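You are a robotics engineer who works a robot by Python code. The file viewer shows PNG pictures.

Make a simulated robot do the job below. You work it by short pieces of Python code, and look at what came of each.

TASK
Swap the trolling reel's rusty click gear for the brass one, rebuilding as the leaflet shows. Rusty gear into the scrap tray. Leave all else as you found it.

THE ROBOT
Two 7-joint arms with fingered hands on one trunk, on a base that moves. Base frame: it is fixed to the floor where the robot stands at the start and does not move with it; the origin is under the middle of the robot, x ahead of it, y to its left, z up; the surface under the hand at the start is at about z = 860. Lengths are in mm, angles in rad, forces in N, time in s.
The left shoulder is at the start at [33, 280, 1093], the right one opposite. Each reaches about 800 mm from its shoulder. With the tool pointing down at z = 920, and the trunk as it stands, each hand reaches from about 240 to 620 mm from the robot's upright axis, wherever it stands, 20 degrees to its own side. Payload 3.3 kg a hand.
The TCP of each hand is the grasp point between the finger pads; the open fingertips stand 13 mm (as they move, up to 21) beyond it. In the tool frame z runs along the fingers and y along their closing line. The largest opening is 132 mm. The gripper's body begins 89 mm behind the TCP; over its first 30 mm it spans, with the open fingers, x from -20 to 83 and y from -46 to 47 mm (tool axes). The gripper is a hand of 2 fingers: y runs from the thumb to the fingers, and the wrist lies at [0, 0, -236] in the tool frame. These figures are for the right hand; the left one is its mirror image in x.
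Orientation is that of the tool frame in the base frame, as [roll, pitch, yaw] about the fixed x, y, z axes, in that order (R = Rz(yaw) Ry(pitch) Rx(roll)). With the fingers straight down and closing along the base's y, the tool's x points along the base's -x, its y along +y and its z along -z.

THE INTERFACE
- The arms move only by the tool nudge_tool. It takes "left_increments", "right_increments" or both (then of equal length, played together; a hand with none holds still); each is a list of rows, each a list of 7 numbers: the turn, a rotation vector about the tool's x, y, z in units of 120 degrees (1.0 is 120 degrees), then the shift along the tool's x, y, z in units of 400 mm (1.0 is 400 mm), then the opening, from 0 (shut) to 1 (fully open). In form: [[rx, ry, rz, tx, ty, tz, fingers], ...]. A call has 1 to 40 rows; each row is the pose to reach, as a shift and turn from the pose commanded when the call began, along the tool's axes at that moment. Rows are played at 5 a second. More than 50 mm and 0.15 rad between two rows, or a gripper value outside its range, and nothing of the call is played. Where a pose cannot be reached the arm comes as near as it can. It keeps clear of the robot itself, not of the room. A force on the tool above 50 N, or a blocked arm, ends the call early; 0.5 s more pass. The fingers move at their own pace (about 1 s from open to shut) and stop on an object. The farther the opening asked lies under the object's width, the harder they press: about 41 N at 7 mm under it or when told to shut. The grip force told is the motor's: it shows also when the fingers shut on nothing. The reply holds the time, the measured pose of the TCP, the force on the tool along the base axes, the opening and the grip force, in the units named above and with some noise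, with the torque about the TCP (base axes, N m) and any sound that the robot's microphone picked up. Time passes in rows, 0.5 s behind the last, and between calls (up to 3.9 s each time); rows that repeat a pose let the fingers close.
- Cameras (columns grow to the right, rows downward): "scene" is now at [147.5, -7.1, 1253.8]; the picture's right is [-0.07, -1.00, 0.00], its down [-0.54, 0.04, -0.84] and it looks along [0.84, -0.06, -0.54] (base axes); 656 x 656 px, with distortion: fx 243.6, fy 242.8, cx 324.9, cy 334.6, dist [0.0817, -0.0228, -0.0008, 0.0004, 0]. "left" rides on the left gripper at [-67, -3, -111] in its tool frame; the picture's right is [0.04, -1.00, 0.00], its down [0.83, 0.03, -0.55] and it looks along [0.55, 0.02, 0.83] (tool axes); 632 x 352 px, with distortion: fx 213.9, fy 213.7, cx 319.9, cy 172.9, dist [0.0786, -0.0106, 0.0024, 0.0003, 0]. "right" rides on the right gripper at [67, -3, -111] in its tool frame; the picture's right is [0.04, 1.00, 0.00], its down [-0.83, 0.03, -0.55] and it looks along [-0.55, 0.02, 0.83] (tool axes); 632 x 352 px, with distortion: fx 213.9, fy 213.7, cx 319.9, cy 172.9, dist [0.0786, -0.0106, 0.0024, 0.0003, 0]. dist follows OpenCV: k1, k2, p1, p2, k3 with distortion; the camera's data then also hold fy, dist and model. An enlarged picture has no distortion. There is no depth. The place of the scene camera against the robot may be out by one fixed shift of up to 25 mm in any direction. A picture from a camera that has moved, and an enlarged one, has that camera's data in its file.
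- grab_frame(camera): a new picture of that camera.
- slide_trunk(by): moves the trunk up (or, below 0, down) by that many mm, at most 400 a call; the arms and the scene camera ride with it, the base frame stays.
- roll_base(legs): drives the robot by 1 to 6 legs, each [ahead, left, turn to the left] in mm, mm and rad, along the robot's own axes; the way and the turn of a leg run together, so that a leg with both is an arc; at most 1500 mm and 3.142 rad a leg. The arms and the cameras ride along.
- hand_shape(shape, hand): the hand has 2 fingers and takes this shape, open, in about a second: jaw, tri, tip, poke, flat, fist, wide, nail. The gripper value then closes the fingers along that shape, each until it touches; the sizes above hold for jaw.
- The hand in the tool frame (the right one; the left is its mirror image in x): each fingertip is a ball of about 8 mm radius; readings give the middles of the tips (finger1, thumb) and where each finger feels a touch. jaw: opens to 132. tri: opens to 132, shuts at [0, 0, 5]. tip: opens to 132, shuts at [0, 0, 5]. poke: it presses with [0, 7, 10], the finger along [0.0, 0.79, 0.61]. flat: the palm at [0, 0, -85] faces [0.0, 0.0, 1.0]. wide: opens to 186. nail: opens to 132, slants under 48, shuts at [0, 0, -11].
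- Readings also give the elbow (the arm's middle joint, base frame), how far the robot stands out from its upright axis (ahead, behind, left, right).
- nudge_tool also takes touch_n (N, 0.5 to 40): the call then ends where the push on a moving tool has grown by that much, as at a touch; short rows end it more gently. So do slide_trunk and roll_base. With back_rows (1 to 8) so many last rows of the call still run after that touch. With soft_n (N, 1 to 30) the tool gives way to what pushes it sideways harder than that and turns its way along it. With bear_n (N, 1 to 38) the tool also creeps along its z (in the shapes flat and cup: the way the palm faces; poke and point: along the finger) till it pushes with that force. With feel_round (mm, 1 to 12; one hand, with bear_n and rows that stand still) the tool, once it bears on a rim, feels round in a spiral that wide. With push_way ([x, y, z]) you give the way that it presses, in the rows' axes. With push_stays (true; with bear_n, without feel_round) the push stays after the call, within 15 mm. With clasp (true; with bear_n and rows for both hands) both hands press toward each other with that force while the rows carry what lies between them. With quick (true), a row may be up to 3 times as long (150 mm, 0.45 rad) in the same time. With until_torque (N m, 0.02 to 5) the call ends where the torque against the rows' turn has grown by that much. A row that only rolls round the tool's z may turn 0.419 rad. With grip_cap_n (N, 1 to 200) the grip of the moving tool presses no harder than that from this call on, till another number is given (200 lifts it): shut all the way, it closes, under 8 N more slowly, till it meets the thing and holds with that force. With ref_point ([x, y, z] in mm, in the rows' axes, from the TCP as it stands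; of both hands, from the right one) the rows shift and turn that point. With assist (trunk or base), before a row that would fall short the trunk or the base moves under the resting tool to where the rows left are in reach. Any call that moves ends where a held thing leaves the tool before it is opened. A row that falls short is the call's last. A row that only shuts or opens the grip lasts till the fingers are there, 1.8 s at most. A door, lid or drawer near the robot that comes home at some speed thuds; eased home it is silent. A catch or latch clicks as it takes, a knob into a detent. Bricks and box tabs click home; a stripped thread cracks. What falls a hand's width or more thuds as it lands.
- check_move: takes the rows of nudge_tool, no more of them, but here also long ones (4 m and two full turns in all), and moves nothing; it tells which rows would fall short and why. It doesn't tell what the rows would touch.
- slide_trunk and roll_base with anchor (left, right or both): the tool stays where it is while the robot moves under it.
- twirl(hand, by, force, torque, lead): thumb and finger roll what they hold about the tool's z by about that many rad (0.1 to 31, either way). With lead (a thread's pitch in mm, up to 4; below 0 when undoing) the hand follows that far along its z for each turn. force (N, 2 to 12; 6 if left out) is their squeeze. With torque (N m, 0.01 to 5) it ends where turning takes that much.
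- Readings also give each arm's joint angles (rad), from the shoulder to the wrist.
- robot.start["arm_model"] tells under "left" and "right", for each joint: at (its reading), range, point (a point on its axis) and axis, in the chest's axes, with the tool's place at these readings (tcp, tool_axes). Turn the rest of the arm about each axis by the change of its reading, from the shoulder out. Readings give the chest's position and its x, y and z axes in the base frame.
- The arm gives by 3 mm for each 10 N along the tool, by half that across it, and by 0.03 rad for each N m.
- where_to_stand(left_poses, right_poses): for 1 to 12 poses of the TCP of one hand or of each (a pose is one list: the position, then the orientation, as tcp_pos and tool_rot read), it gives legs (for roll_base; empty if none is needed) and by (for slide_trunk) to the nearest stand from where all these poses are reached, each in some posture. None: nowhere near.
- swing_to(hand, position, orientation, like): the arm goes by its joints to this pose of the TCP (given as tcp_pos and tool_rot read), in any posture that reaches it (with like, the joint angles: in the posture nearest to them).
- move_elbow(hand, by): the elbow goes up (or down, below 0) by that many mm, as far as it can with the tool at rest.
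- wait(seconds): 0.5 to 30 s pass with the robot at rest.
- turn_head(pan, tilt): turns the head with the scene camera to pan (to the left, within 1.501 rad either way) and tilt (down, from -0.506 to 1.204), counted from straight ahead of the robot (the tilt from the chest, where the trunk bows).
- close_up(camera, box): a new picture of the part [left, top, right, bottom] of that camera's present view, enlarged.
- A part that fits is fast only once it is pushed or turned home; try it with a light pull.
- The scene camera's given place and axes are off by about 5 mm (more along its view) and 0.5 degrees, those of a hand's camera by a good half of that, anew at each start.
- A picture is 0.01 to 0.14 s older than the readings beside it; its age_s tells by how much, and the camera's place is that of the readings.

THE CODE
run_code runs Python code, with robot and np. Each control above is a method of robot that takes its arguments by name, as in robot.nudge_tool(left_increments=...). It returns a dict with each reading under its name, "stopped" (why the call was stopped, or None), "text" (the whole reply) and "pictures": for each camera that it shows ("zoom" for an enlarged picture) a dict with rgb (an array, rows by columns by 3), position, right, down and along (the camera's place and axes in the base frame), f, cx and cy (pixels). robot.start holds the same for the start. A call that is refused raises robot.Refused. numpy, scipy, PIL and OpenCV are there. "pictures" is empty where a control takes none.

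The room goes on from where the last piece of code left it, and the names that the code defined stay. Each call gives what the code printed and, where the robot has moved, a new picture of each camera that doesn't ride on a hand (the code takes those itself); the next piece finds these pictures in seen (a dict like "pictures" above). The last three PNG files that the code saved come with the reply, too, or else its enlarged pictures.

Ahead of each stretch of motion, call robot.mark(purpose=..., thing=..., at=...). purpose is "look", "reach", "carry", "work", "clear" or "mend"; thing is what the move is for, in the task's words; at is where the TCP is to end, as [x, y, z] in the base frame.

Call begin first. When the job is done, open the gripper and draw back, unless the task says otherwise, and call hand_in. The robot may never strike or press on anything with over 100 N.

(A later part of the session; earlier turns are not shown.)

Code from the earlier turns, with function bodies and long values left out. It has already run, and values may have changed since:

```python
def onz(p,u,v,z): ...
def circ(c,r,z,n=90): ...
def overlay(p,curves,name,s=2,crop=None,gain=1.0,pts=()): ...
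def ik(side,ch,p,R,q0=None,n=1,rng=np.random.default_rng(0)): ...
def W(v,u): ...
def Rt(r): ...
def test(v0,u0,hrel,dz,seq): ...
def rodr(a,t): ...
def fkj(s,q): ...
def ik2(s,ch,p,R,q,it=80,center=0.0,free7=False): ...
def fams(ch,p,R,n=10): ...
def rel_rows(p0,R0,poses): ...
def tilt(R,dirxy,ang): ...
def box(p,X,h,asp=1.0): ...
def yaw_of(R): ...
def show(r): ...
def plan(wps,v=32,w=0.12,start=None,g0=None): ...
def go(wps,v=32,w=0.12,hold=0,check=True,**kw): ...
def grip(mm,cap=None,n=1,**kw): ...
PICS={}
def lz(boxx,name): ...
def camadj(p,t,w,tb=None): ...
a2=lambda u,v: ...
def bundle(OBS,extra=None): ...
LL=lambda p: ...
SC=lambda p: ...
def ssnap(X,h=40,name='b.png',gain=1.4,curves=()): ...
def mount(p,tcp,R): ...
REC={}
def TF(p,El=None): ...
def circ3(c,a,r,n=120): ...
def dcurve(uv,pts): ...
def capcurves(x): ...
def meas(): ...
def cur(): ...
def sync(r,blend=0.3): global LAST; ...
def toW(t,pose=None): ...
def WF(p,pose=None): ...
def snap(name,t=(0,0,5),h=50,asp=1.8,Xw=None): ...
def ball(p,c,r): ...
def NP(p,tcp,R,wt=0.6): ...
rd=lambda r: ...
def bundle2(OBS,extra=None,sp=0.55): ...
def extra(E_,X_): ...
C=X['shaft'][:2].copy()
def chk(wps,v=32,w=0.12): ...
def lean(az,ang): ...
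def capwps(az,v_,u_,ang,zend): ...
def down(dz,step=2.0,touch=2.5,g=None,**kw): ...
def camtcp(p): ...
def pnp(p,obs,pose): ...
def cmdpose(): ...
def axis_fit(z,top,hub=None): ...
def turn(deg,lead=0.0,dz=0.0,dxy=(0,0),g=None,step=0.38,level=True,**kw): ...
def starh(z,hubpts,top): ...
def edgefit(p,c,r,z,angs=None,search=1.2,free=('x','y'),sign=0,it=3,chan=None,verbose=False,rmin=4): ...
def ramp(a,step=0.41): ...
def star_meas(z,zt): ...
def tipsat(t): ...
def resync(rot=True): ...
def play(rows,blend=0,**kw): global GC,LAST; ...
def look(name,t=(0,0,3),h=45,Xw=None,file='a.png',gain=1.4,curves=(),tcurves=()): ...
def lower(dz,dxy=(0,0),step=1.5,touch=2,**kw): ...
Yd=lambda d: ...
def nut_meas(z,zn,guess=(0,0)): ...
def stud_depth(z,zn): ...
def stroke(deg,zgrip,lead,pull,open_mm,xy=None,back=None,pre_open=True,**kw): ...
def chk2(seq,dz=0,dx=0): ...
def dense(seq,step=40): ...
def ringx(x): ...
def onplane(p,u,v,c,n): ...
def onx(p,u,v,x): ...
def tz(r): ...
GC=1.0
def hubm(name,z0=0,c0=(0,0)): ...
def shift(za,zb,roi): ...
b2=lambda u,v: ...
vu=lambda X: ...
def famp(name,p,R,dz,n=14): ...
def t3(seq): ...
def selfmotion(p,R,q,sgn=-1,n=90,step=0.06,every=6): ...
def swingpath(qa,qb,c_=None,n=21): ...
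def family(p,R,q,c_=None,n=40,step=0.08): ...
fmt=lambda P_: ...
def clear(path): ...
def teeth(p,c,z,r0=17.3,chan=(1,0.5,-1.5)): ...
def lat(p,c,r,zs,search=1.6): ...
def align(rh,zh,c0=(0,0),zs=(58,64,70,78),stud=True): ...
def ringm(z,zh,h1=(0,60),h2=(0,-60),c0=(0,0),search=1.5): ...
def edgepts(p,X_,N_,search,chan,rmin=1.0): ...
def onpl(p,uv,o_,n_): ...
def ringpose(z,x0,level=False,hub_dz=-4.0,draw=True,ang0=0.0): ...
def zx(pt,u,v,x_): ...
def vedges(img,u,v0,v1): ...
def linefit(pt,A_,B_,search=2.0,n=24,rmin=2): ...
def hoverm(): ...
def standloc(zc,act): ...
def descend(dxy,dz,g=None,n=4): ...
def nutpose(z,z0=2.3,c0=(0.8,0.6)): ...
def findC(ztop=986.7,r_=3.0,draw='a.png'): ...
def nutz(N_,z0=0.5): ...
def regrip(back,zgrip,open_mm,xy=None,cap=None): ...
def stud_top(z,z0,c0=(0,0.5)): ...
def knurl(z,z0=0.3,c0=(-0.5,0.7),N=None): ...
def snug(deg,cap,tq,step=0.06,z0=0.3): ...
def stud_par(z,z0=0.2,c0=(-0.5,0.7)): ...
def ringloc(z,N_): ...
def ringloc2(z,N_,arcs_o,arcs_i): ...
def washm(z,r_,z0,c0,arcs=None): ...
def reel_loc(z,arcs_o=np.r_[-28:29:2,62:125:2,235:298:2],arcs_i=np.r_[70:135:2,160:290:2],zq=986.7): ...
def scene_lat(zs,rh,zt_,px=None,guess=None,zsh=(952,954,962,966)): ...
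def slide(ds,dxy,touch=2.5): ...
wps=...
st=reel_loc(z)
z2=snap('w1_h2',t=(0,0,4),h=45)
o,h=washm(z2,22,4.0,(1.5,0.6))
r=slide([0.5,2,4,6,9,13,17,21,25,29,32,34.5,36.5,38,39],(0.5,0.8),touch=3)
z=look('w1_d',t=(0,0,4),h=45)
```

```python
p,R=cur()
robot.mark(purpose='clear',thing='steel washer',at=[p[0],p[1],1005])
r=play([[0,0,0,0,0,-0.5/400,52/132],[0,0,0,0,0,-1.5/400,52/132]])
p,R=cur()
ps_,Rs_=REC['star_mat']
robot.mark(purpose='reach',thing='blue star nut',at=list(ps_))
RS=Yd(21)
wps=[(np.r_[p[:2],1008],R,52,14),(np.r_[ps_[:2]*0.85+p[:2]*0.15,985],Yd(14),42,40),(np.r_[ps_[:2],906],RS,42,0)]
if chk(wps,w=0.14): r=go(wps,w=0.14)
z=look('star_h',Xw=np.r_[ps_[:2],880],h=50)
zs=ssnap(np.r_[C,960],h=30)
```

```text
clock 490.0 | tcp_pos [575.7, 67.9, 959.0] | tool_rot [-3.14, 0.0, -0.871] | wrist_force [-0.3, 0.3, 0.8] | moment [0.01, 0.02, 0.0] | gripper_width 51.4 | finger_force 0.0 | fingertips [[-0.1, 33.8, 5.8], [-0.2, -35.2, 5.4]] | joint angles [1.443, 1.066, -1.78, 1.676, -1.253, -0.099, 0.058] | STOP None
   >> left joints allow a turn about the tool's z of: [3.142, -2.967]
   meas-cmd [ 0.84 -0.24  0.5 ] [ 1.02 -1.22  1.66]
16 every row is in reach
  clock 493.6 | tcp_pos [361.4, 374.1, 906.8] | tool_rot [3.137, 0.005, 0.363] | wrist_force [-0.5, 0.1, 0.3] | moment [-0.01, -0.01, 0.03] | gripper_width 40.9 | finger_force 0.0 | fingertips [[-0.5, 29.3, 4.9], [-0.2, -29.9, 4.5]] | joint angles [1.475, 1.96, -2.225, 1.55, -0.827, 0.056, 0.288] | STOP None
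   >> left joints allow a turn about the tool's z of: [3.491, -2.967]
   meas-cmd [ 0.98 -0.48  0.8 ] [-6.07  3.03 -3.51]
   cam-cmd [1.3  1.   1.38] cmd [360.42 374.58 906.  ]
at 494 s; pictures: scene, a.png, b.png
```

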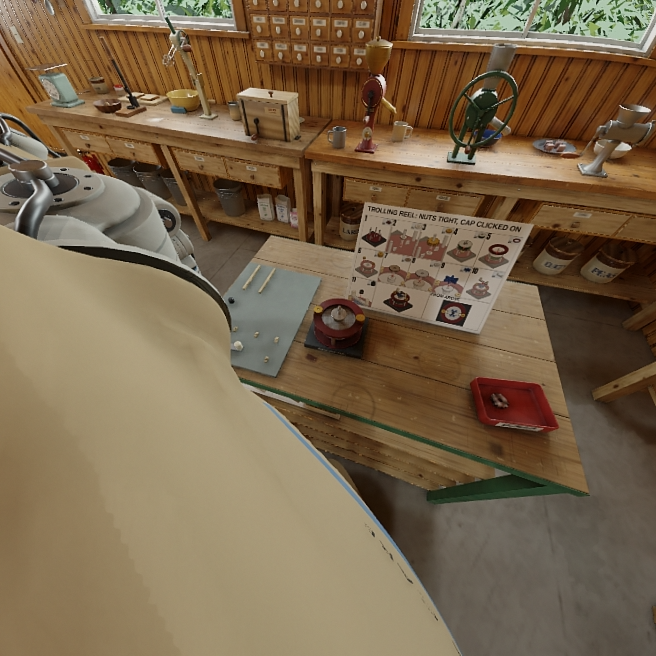

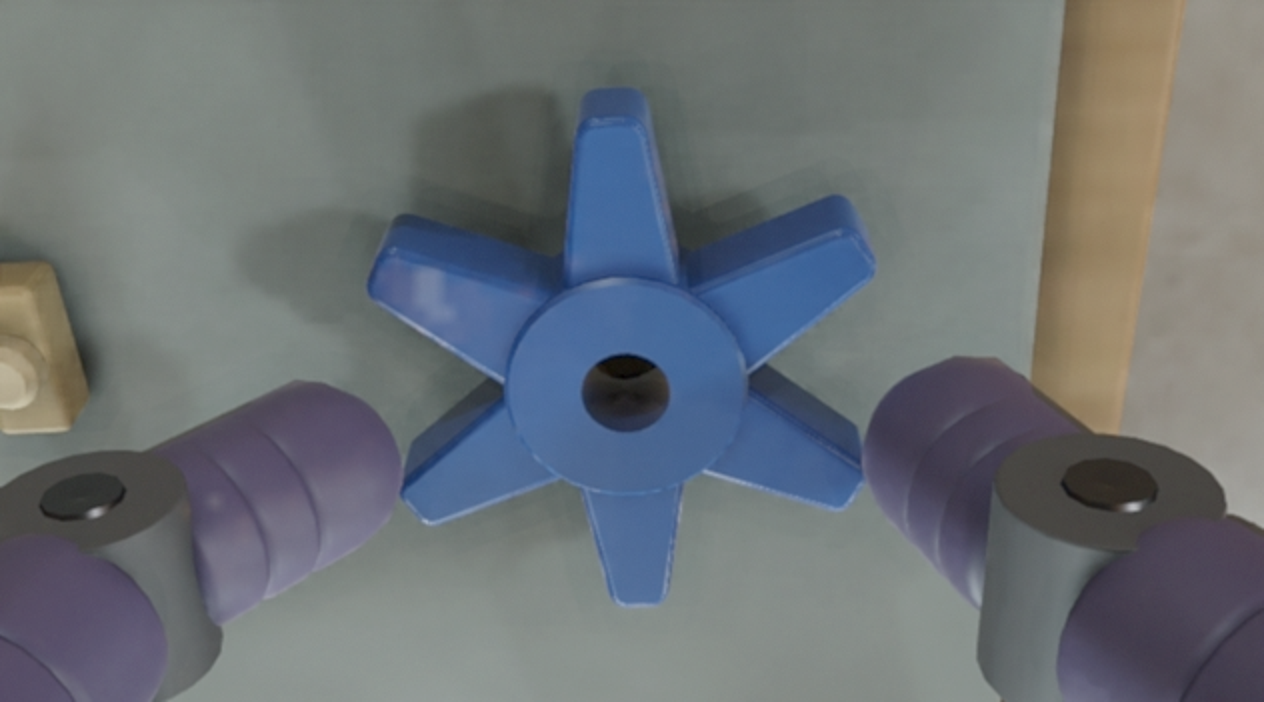

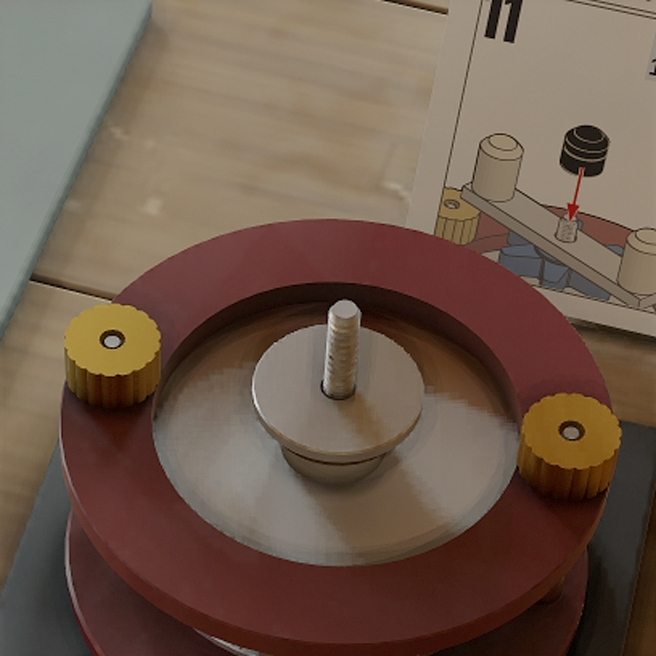

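```python
pt=TF(z)
for zz in (19,20,21,22):
    g=onz(pt,*a2(626,385),zz)
    o=edgefit(pt,g[:2],12,zz,search=1.0,free=('x','y','r'));h=edgefit(pt,o[0][:2],4.3,zz,search=0.8,free=('x','y','r'))
    print(zz,o,h)
for uv in [(612,122),(640,603),(378,275),(868,255),(415,510),(852,495)]:
    q=onz(pt,*a2(*uv),22.5);print(q, np.linalg.norm(q[:2]-o[0][:2]))
print([k for k in PICS if 'st' in k])
```

```text
19 (array([ 0.59,  0.88, 11.94, 19.  ]), 0.082, 83) (array([ 0.97,  1.1 ,  4.4 , 19.  ]), 0.016, 90)
20 (array([ 1.11,  0.92, 12.03, 20.  ]), 0.076, 82) (array([ 1.51,  1.14,  4.43, 20.  ]), 0.017, 90)
21 (array([ 1.65,  0.96, 12.12, 21.  ]), 0.079, 82) (array([ 2.05,  1.18,  4.47, 21.  ]), 0.013, 90)
22 (array([ 2.18,  0.99, 12.2 , 22.  ]), 0.076, 82) (array([ 2.58,  1.21,  4.5 , 22.  ]), 0.013, 90)
[-25.37   1.16  22.5 ] 27.550501357677103
[29.44  0.8  22.5 ] 27.256397696633712
[-11.11  24.75  22.5 ] 27.222362008434
[-11.34 -22.91  22.5 ] 27.458596704665226
[16.16 24.48 22.5 ] 27.33343624843909
[ 16.04 -22.37  22.5 ] 27.165050621071106
['cap_lost', 'cap_lost_full', 'star_scene', 's_stud', 's_stud2', 's_stud3', 'w1_stud', 'w1_stud2', 'w1_stud3', 'w2_stud', 'w2_stud3', 'star_h']
at 494 s; pictures: none, as the robot has not moved
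```

```python
r=descend((1.4,1.0),18.0,n=4)
z=look('star_g0',t=(0,0,2),h=50)
pt=TF(z)
for zz in (1,2,3):
    g=onz(pt,*a2(630,352),zz)
    o=edgefit(pt,g[:2],12,zz,search=2.0,free=('x','y','r'));h=edgefit(pt,o[0][:2],4.4,zz,search=0.8,free=('x','y','r'))
    print(zz,o,h)
```

```text
clock 494.9 | tcp_pos [363.0, 375.4, 887.6] | tool_rot [3.139, -0.002, 0.371] | wrist_force [0.4, 0.3, -0.5] | moment [-0.03, -0.01, 0.0] | gripper_width 40.9 | finger_force 0.0 | fingertips [[-0.5, 29.3, 4.9], [-0.2, -29.9, 4.5]] | joint angles [1.513, 1.913, -2.346, 1.515, -0.737, 0.061, 0.318] | STOP None
   >> left joints allow a turn about the tool's z of: [3.491, -3.142]
   meas-cmd [ 0.92  1.25 -0.4 ] [-1.7  -2.8   4.48]
   cam-cmd [ 1.51 -0.69 -0.84] cmd [362.08 374.15 888.  ]
1 (array([ 0.1 ,  0.54, 11.85,  1.  ]), 0.055, 84) (array([-0.03,  0.52,  4.42,  1.  ]), 0.015, 90)
2 (array([ 0.72,  0.58, 11.96,  2.  ]), 0.056, 84) (array([0.58, 0.56, 4.46, 2.  ]), 0.016, 90)
3 (array([ 0.93,  0.62, 12.44,  3.  ]), 0.067, 83) (array([1.2, 0.6, 4.5, 3. ]), 0.016, 90)
at 495 s; pictures: scene, a.png
```

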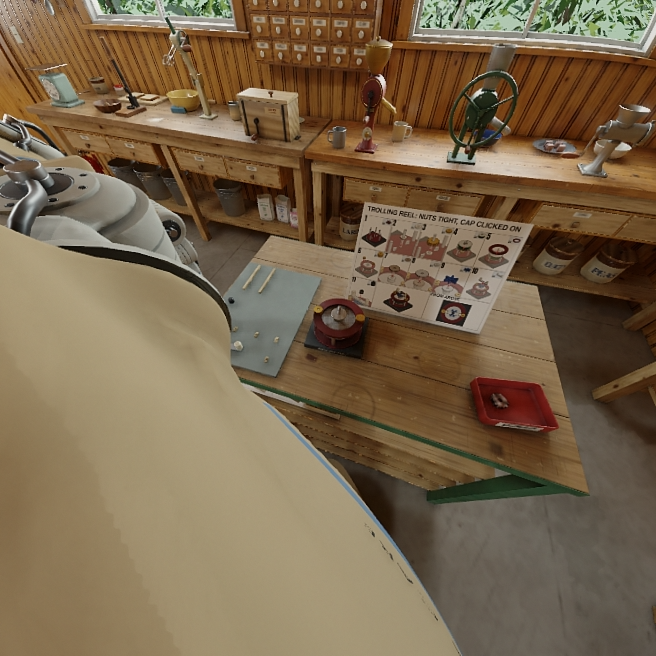

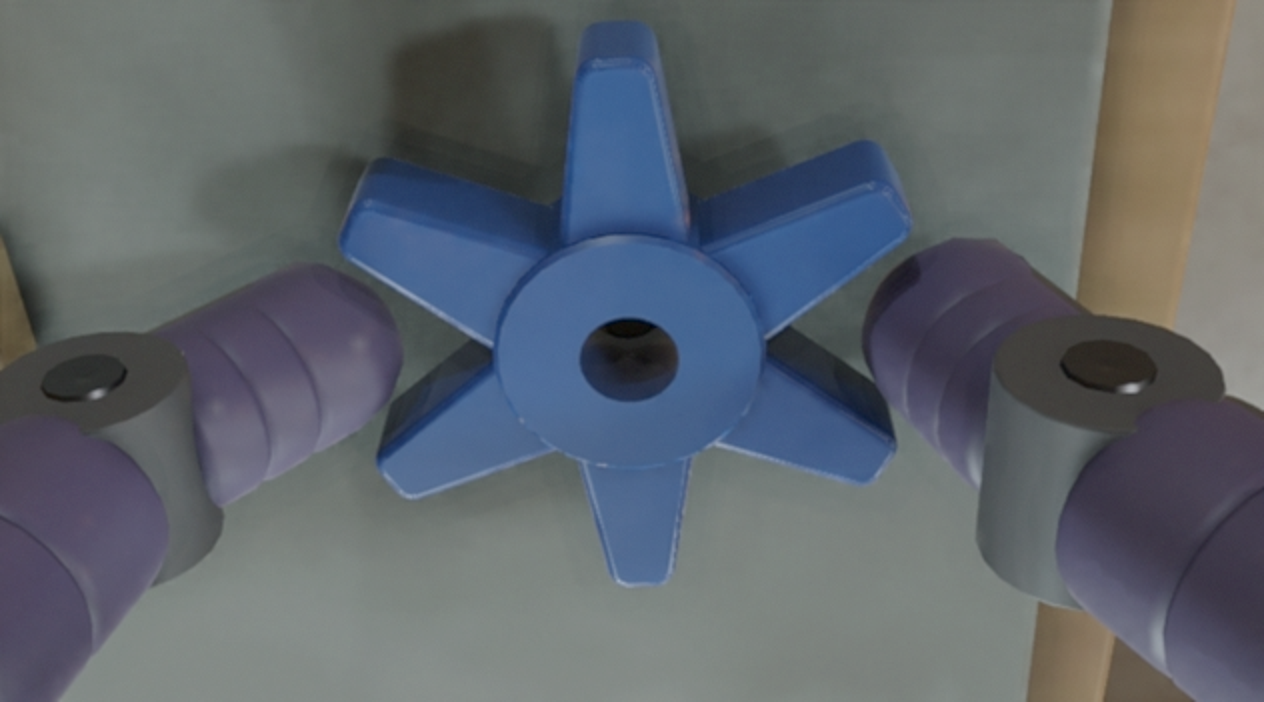

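```python
d=[0.4/400,0.3/400,0.6/400]
r=play([[0,0,0,*d,GC],[0,0,0,*d,0],[0,0,0,*d,0],[0,0,0,*d,0]],grip_cap_n=8)
z=look('star_g1',t=(0,0,2),h=50)
pt=TF(z)
for zz in (0.5,1.5,2.5):
    g=onz(pt,*a2(630,352),zz)
    o=edgefit(pt,g[:2],12,zz,search=1.5,free=('x','y','r'));h=edgefit(pt,o[0][:2],4.4,zz,search=0.8,free=('x','y','r'))
    print(zz,o,h)
p,R=cur()
RS1=Yd(95)
tgt=np.r_[C,1005.0]
wps=[(p+[0,0,22],R,None,8),(np.r_[p[:2]*0.75+C*0.25,1005],Yd(45),None,30),(np.r_[p[:2]*0.10+C*0.90,1016],Yd(90),None,12),(tgt,RS1,None,0)]
chk(wps,w=0.14)
```

```text
clock 496.5 | tcp_pos [363.8, 375.0, 888.2] | tool_rot [3.139, -0.001, 0.371] | wrist_force [-3.5, -0.8, -0.1] | moment [-0.02, 0.0, -0.02] | gripper_width 28.7 | finger_force 8.0 | fingertips [[0.1, 22.5, 4.8], [0.4, -21.3, 4.9]] | joint angles [1.513, 1.913, -2.347, 1.513, -0.737, 0.061, 0.318] | STOP None
   >> left_mean force: [-2.38, -0.62, 0.0] / left_touch: [[2.9, 17.8, 5.3], [2.8, -17.4, 5.7]] / left joints allow a turn about the tool's z of: [3.491, -3.142]
   meas-cmd [1.24 0.99 0.8 ] [-2.06 -1.87  4.48]
   cam-cmd [-0.65  0.18  0.32] cmd [362.56 374.01 887.4 ]
0.5 (array([ 0.31,  0.65, 12.25,  0.5 ]), 0.088, 58) (array([1.51, 1.06, 4.4 , 0.5 ]), 0.016, 90)
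1.5 (array([ 0.42,  0.66, 11.9 ,  1.5 ]), 0.088, 52) (array([0.94, 0.81, 3.75, 1.5 ]), 0.056, 53)
2.5 (array([ 1.02,  0.68, 11.98,  2.5 ]), 0.078, 50) (array([1.58, 0.85, 3.77, 2.5 ]), 0.054, 55)
16 every row is in reach
at 496 s; pictures: scene, a.png
```

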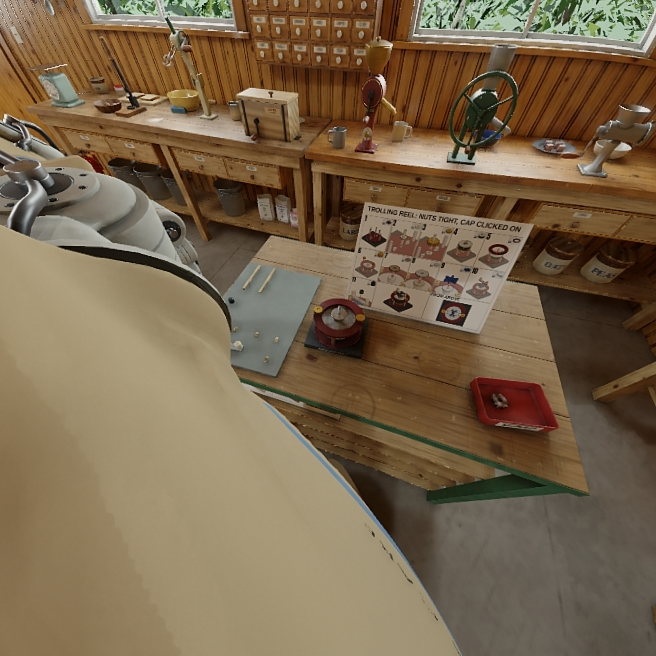

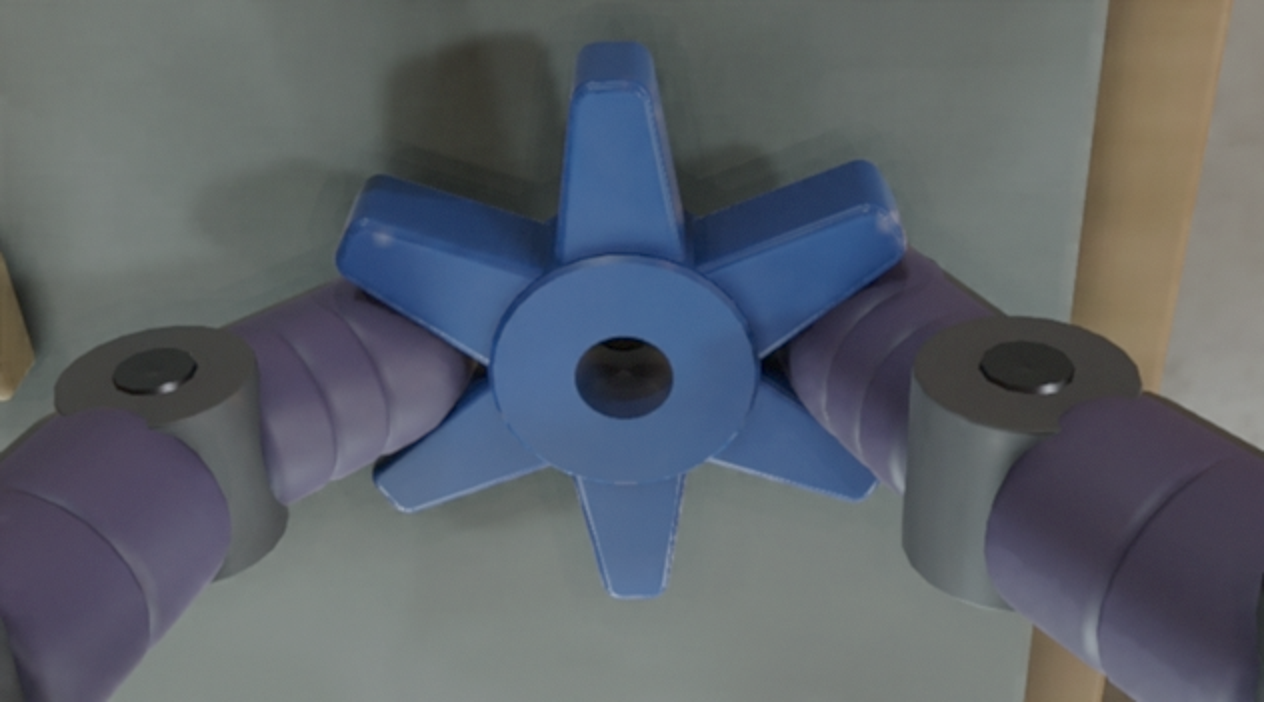

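```python
robot.mark(purpose='carry',thing='blue star nut',at=[575.8,66.1,974])
tgt=np.r_[C,1005.0]-RS1@np.r_[1.3,0.9,0]
wps=[(p+[-0.6,-0.2,22],R,None,8),(np.r_[p[:2]*0.75+C*0.25,1005],Yd(45),None,30),(np.r_[p[:2]*0.10+C*0.90,1016],Yd(90),None,12),(tgt,RS1,None,0)]
r=go(wps,w=0.14)
z=look('star_c',t=(0,0,22),h=80)
z2=snap('star_c2',t=(0,0,2),h=50)
overlay(TF(z2),[],'b.png',gain=1.4)
zs=ssnap(np.r_[C,990],h=30,name='c.png')
```

```text
clock 500.1 | tcp_pos [575.8, 64.4, 1006.5] | tool_rot [-3.138, -0.001, 1.657] | wrist_force [-0.2, 0.3, -0.4] | moment [-0.04, 0.0, 0.02] | gripper_width 30.0 | finger_force 3.7 | fingertips [[0.1, 22.5, 4.8], [-0.7, -21.4, 3.5]] | joint angles [1.463, 1.091, -1.604, 1.738, -1.449, -0.073, 2.627] | STOP None
   >> left_touch: [[-0.1, 18.4, 4.8], [0.3, -17.1, 4.1]] / left joints allow a turn about the tool's z of: [5.76, -0.349]
   meas-cmd [ 0.75 -0.36  1.5 ] [ 0.69  3.67 -1.06]
   cam-cmd [-0.75 -0.16 -1.31] cmd [ 575.05   64.76 1005.  ]
at 500 s; pictures: scene, a.png, b.png, c.png
```

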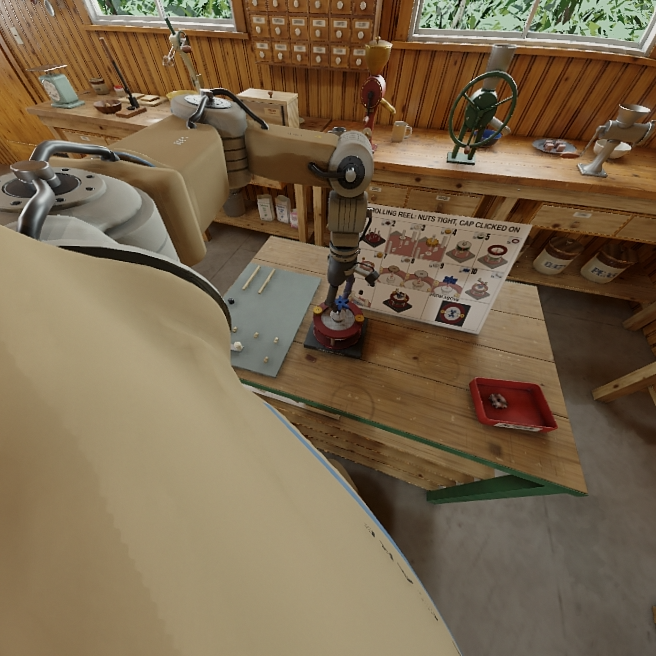

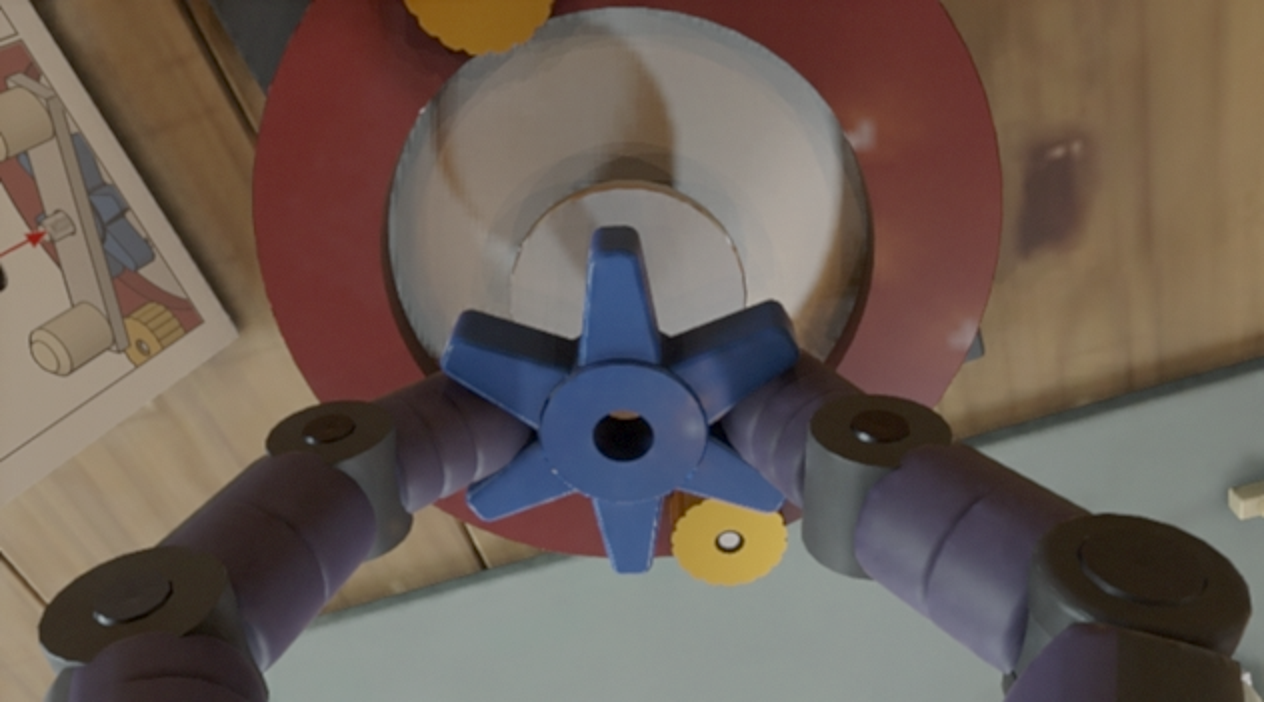

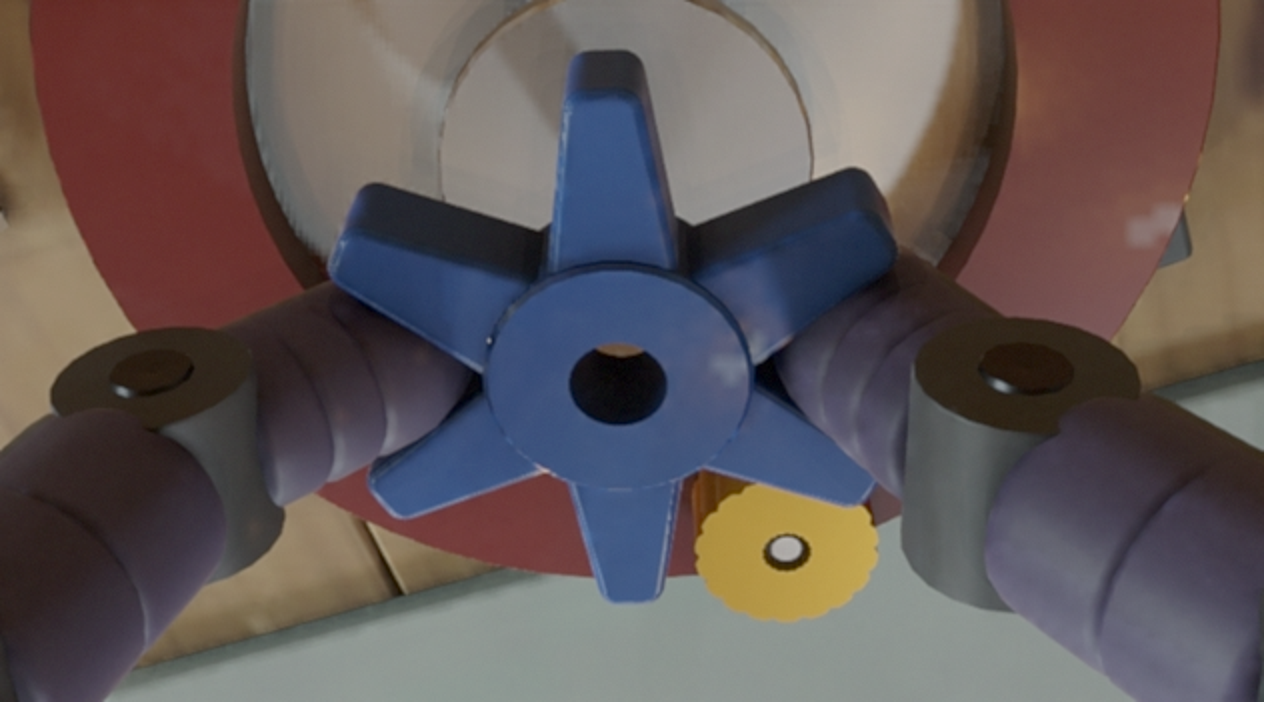

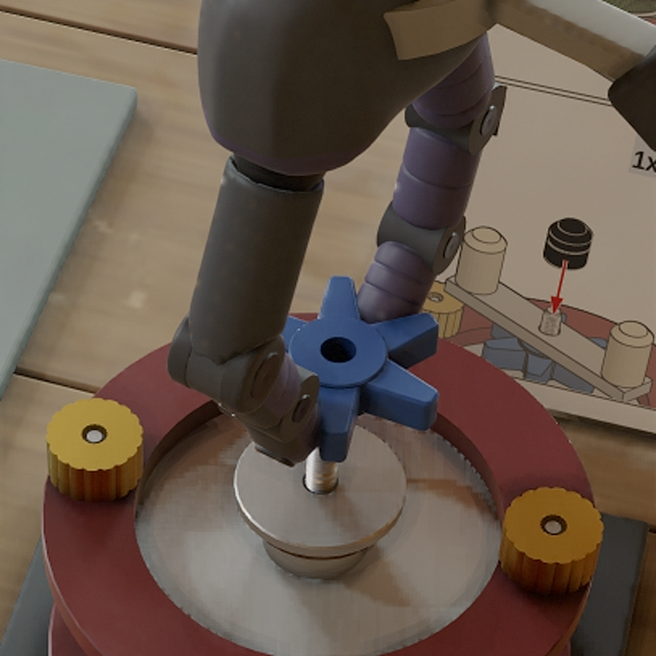

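```python
st=reel_loc(z,arcs_o=np.r_[-10:11:2,62:125:2,235:298:2],arcs_i=np.r_[75:130:2,175:285:2])
pt=TF(z2)
def hubm(z2,zs_=(-1,0,1),px=(618,383)):
    pt=TF(z2)
    for zz in zs_:
        g=onz(pt,*a2(*px),zz)
        h=edgefit(pt,g[:2],4.4,zz,search=1.0,free=('x','y','r'),angs=np.r_[-140:141:5]);o=edgefit(pt,h[0][:2],12,zz,search=0.8,free=('x','y','r'))
        print(zz,'hub',o,'hole',h)
    return o,h
hubm(z2)
g_=onz(SC(zs),338,349,1005.3);print(g_)
nt,d=scene_lat(zs,4.4,1005.3,guess=g_[:2],zsh=(960,963,966,968))
overlay(SC(zs),[circ(C,4,960),circ(g_[:2],4.4,1005.3)],'b.png',s=2,gain=1.4)
```

```text
ring [ 2.78  1.82 60.66] readings [ 1.5   1.14 60.59] med 0.072 -> axis at z=987 [ 2.83  1.67 18.46]
-1 hub (array([ 1.44,  1.58, 11.64, -1.  ]), 0.036, 80) hole (array([ 1.27,  1.56,  4.34, -1.  ]), 0.018, 57)
0 hub (array([ 2.07,  1.62, 11.74,  0.  ]), 0.034, 80) hole (array([1.91, 1.6 , 4.38, 0.  ]), 0.018, 57)
1 hub (array([ 2.71,  1.67, 11.85,  1.  ]), 0.034, 80) hole (array([2.54, 1.65, 4.42, 1.  ]), 0.018, 57)
[ 577.34   65.39 1005.3 ]
scene: shaft [ 0.85  0.78 -0.6  -1.03] hole [ 1.36 -0.85] 0.024 need along [ 0.88 -0.48] = 1.54
at 500 s; pictures: a.png, b.png
```

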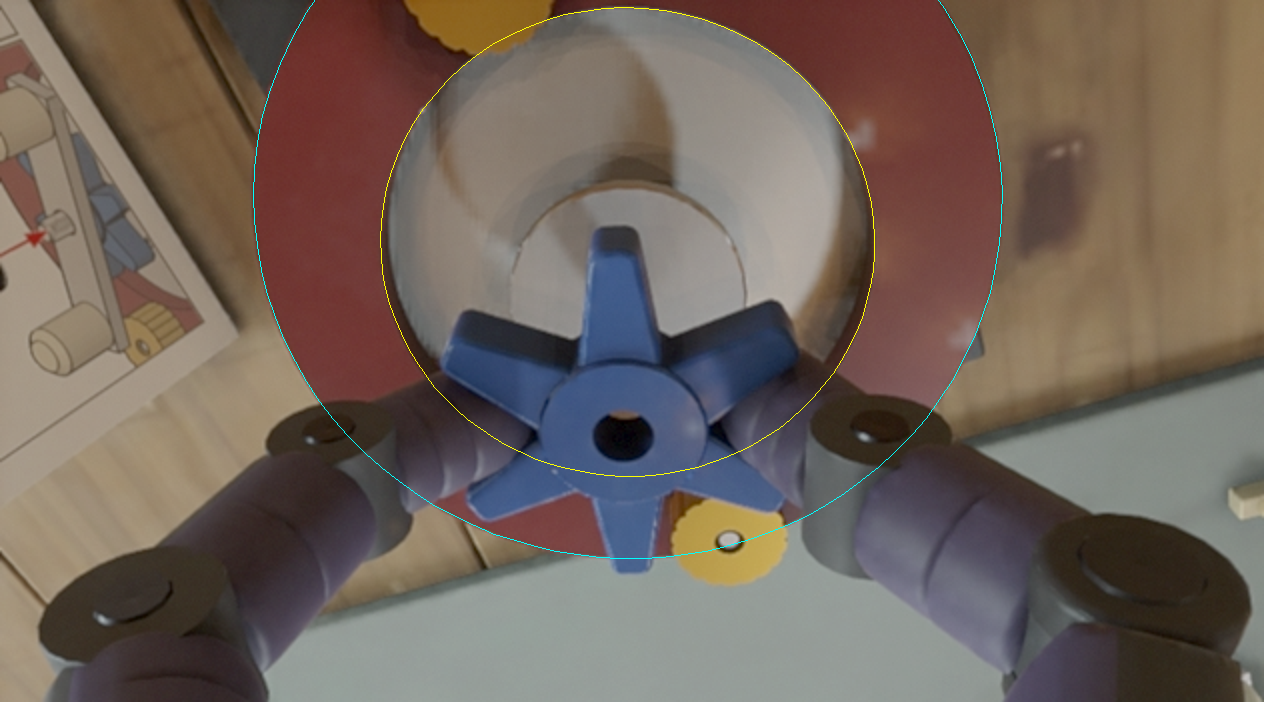

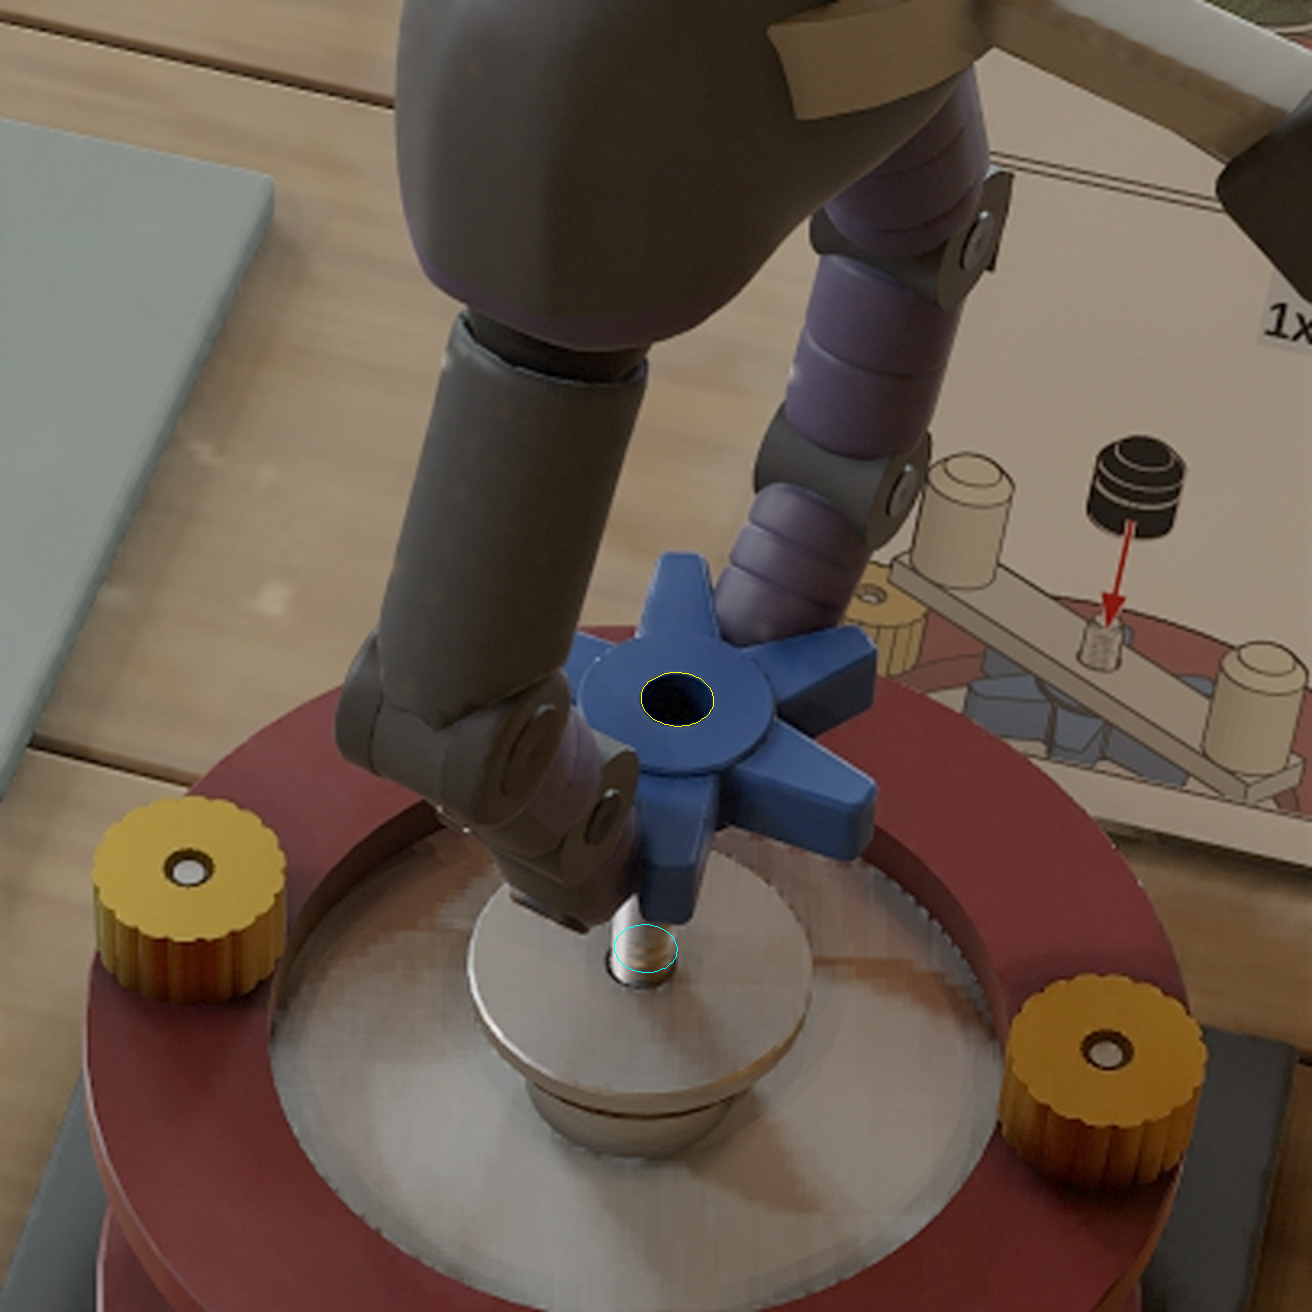

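```python
r=descend((1.4,0.0),4.0,n=3)
z=look('star_c',t=(0,0,22),h=80)
z2=snap('star_c2',t=(0,0,2),h=50)
zs=ssnap(np.r_[C,990],h=30,name='c.png')
st=reel_loc(z,arcs_o=np.r_[-10:11:2,62:125:2,235:298:2],arcs_i=np.r_[75:130:2,175:285:2])
hubm(z2)
g_=onz(SC(zs),335,362,1001.3);print(g_)
nt,d=scene_lat(zs,4.4,1001.3,guess=g_[:2],zsh=(958,959,960,961))
overlay(TF(z2),[circ(st[:2],3,st[2])],'b.png',gain=1.6)
```

```text
clock 501.0 | tcp_pos [575.3, 66.4, 999.0] | tool_rot [-3.141, 0.0, 1.655] | wrist_force [0.1, 0.2, -0.2] | moment [-0.01, -0.01, 0.0] | gripper_width 30.0 | finger_force 3.8 | fingertips [[0.1, 22.5, 4.8], [-0.7, -21.4, 3.5]] | joint angles [1.45, 1.094, -1.607, 1.733, -1.435, -0.08, 2.618] | STOP None
   >> left_touch: [[-0.4, 18.0, 4.8], [-0.3, -17.3, 3.2]] / left joints allow a turn about the tool's z of: [5.76, -0.349]
   meas-cmd [ 0.37  0.25 -2.  ] [-0.05  0.59 -3.06]
   cam-cmd [ 0.6  -0.3  -0.48] cmd [ 574.93   66.15 1001.  ]
ring [ 1.11  1.74 56.01] readings [-0.03  0.45 55.26] med 0.08 -> axis at z=987 [ 1.11  1.71 13.81]
-1 hub (array([ 1.43,  1.59, 11.64, -1.  ]), 0.035, 79) hole (array([ 1.27,  1.55,  4.34, -1.  ]), 0.018, 57)
0 hub (array([ 2.05,  1.63, 11.74,  0.  ]), 0.035, 78) hole (array([1.9 , 1.6 , 4.38, 0.  ]), 0.018, 57)
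1 hub (array([ 2.69,  1.68, 11.84,  1.  ]), 0.036, 78) hole (array([2.54, 1.65, 4.42, 1.  ]), 0.018, 57)
[ 576.68   65.56 1001.3 ]
scene: shaft [0.02 0.02 0.82 0.62] hole [0.66 0.57] 0.024 need along [ 0.88 -0.48] = 0.22
at 501 s; pictures: scene, c.png, a.png, b.png
```

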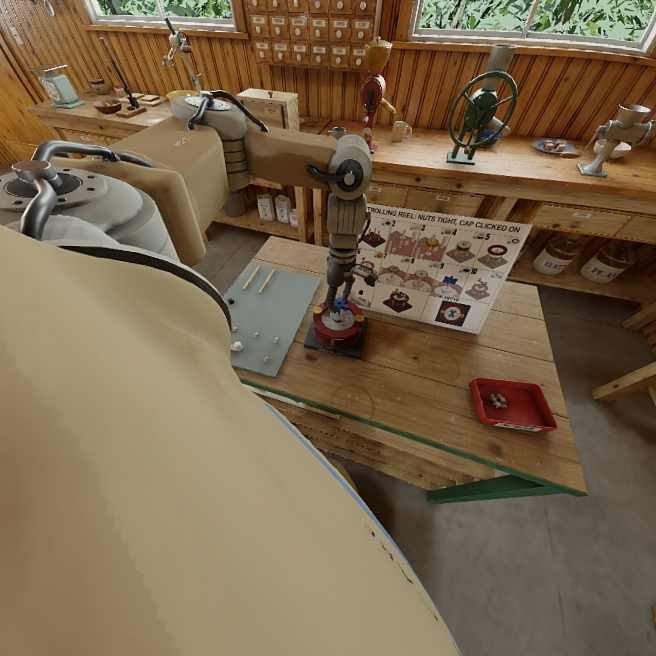

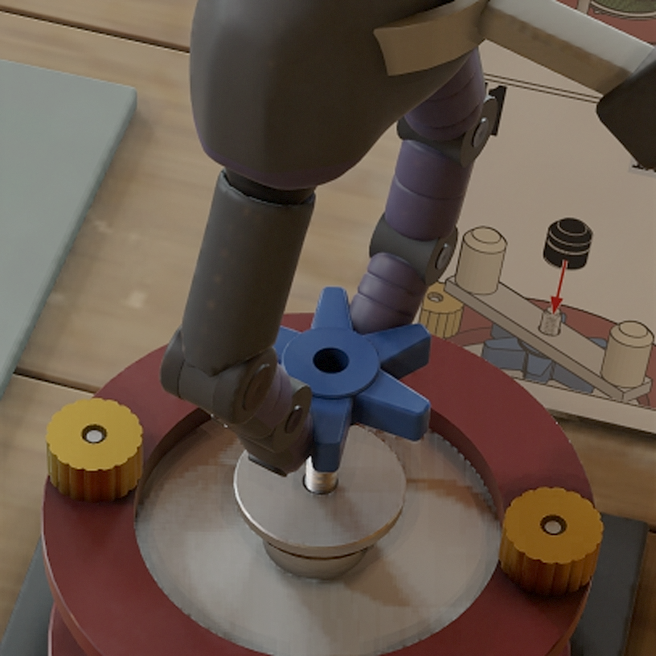

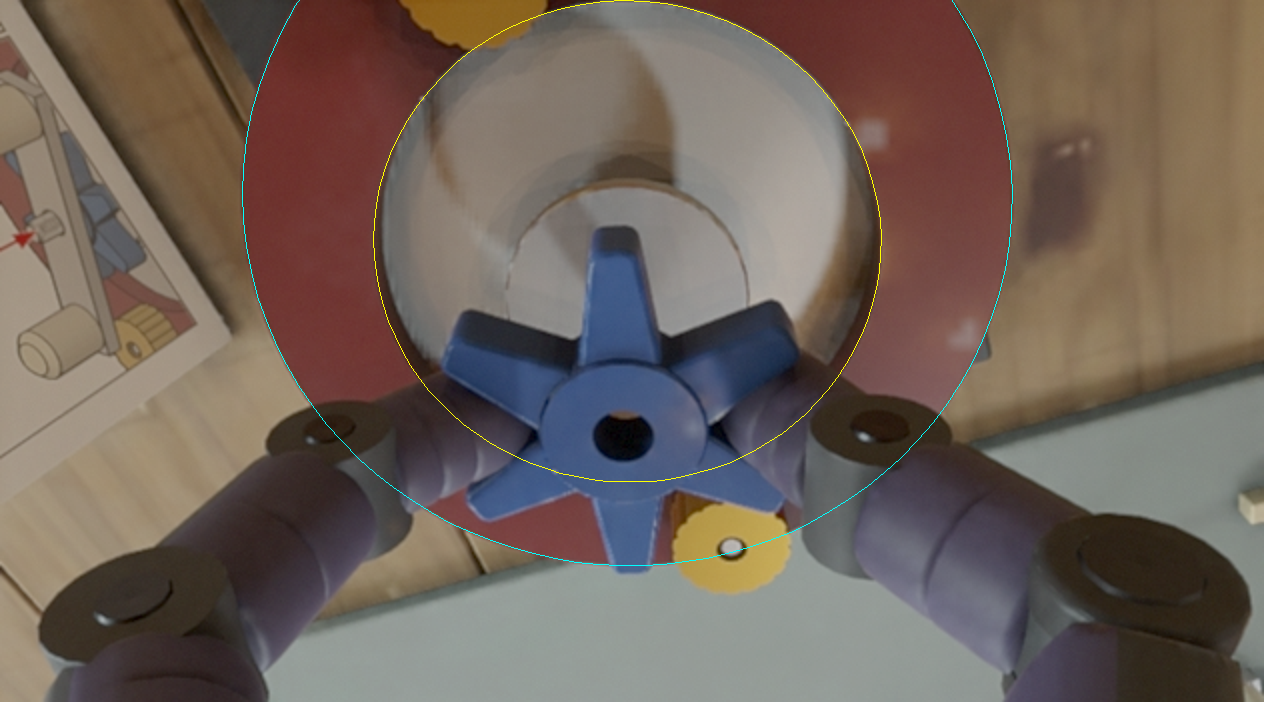

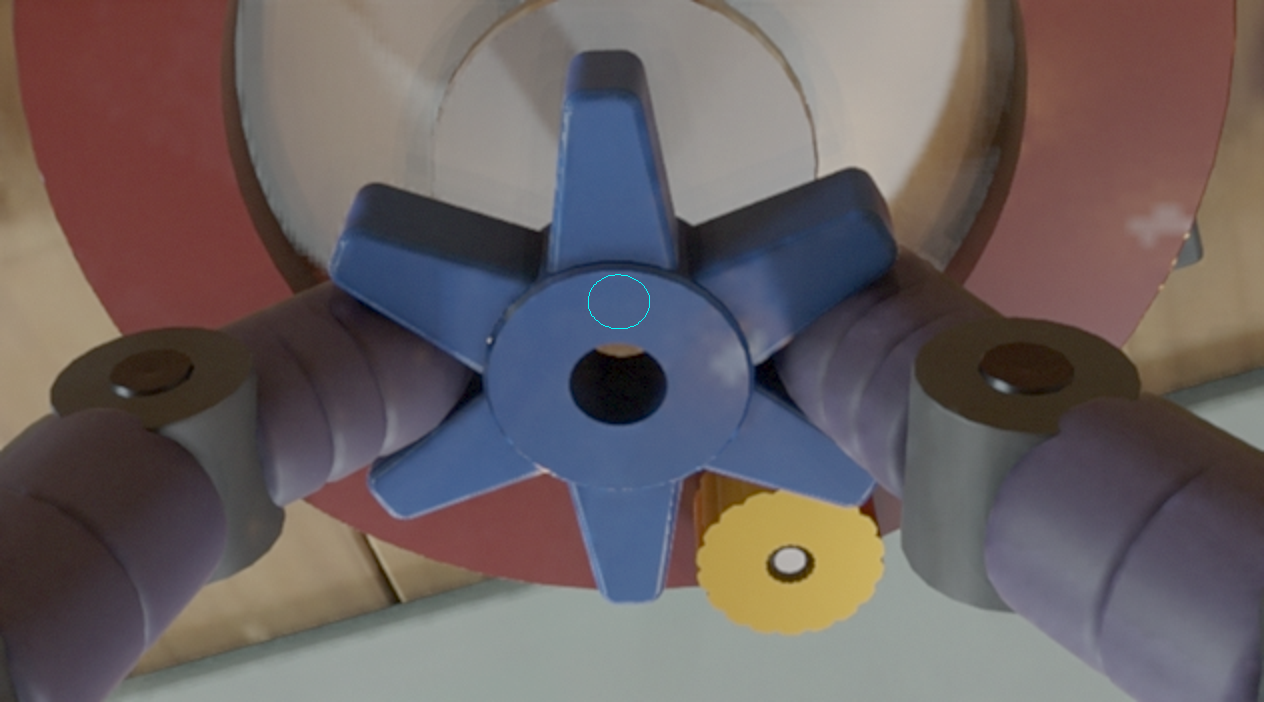

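```python
r=slide([1.2,2.6,4.2,6.5,10,14,18,21.5,24,26,27.5,29,30.5,32],(0,0),touch=2.0)
print(r['stopped'])
z=look('star_t',t=(0,0,0),h=50)
zs=ssnap(np.r_[C,970],h=30,name='b.png')
```

```text
clock 504.5 | tcp_pos [577.6, 67.4, 970.9] | tool_rot [-3.141, 0.0, 1.655] | wrist_force [-1.1, 2.0, -0.2] | moment [0.03, 0.0, 0.01] | gripper_width 30.3 | finger_force 4.1 | fingertips [[0.4, 22.3, 4.4], [0.3, -22.0, 3.8]] | joint angles [1.375, 1.075, -1.623, 1.679, -1.354, -0.119, 2.576] | STOP stopped in row 14 (left hand): the force on the tool changed by as much as was asked; the commanded pose now lies on the row's line, as far along as the tool got
   >> left_touch: [[0.3, 17.5, 4.8], [-1.4, -19.1, 3.3]] / left joints allow a turn about the tool's z of: [5.76, -0.349] / stopped in row 14 (left hand): the force on the tool changed by as much as was asked; the commanded pose now lies on the row's line, as far along as the tool got
   resync [575.05  65.97 969.43] moved [ 0.12 -0.18  0.43] 
   meas-cmd [2.55 1.43 1.47] [-0.05  0.59 -3.06]
stopped in row 14 (left hand): the force on the tool changed by as much as was asked; the commanded pose now lies on the row's line, as far along as the tool got
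   cam-cmd [0.5  1.49 1.5 ] cmd [575.05  65.97 969.43]
at 505 s; pictures: scene, a.png, b.png
```

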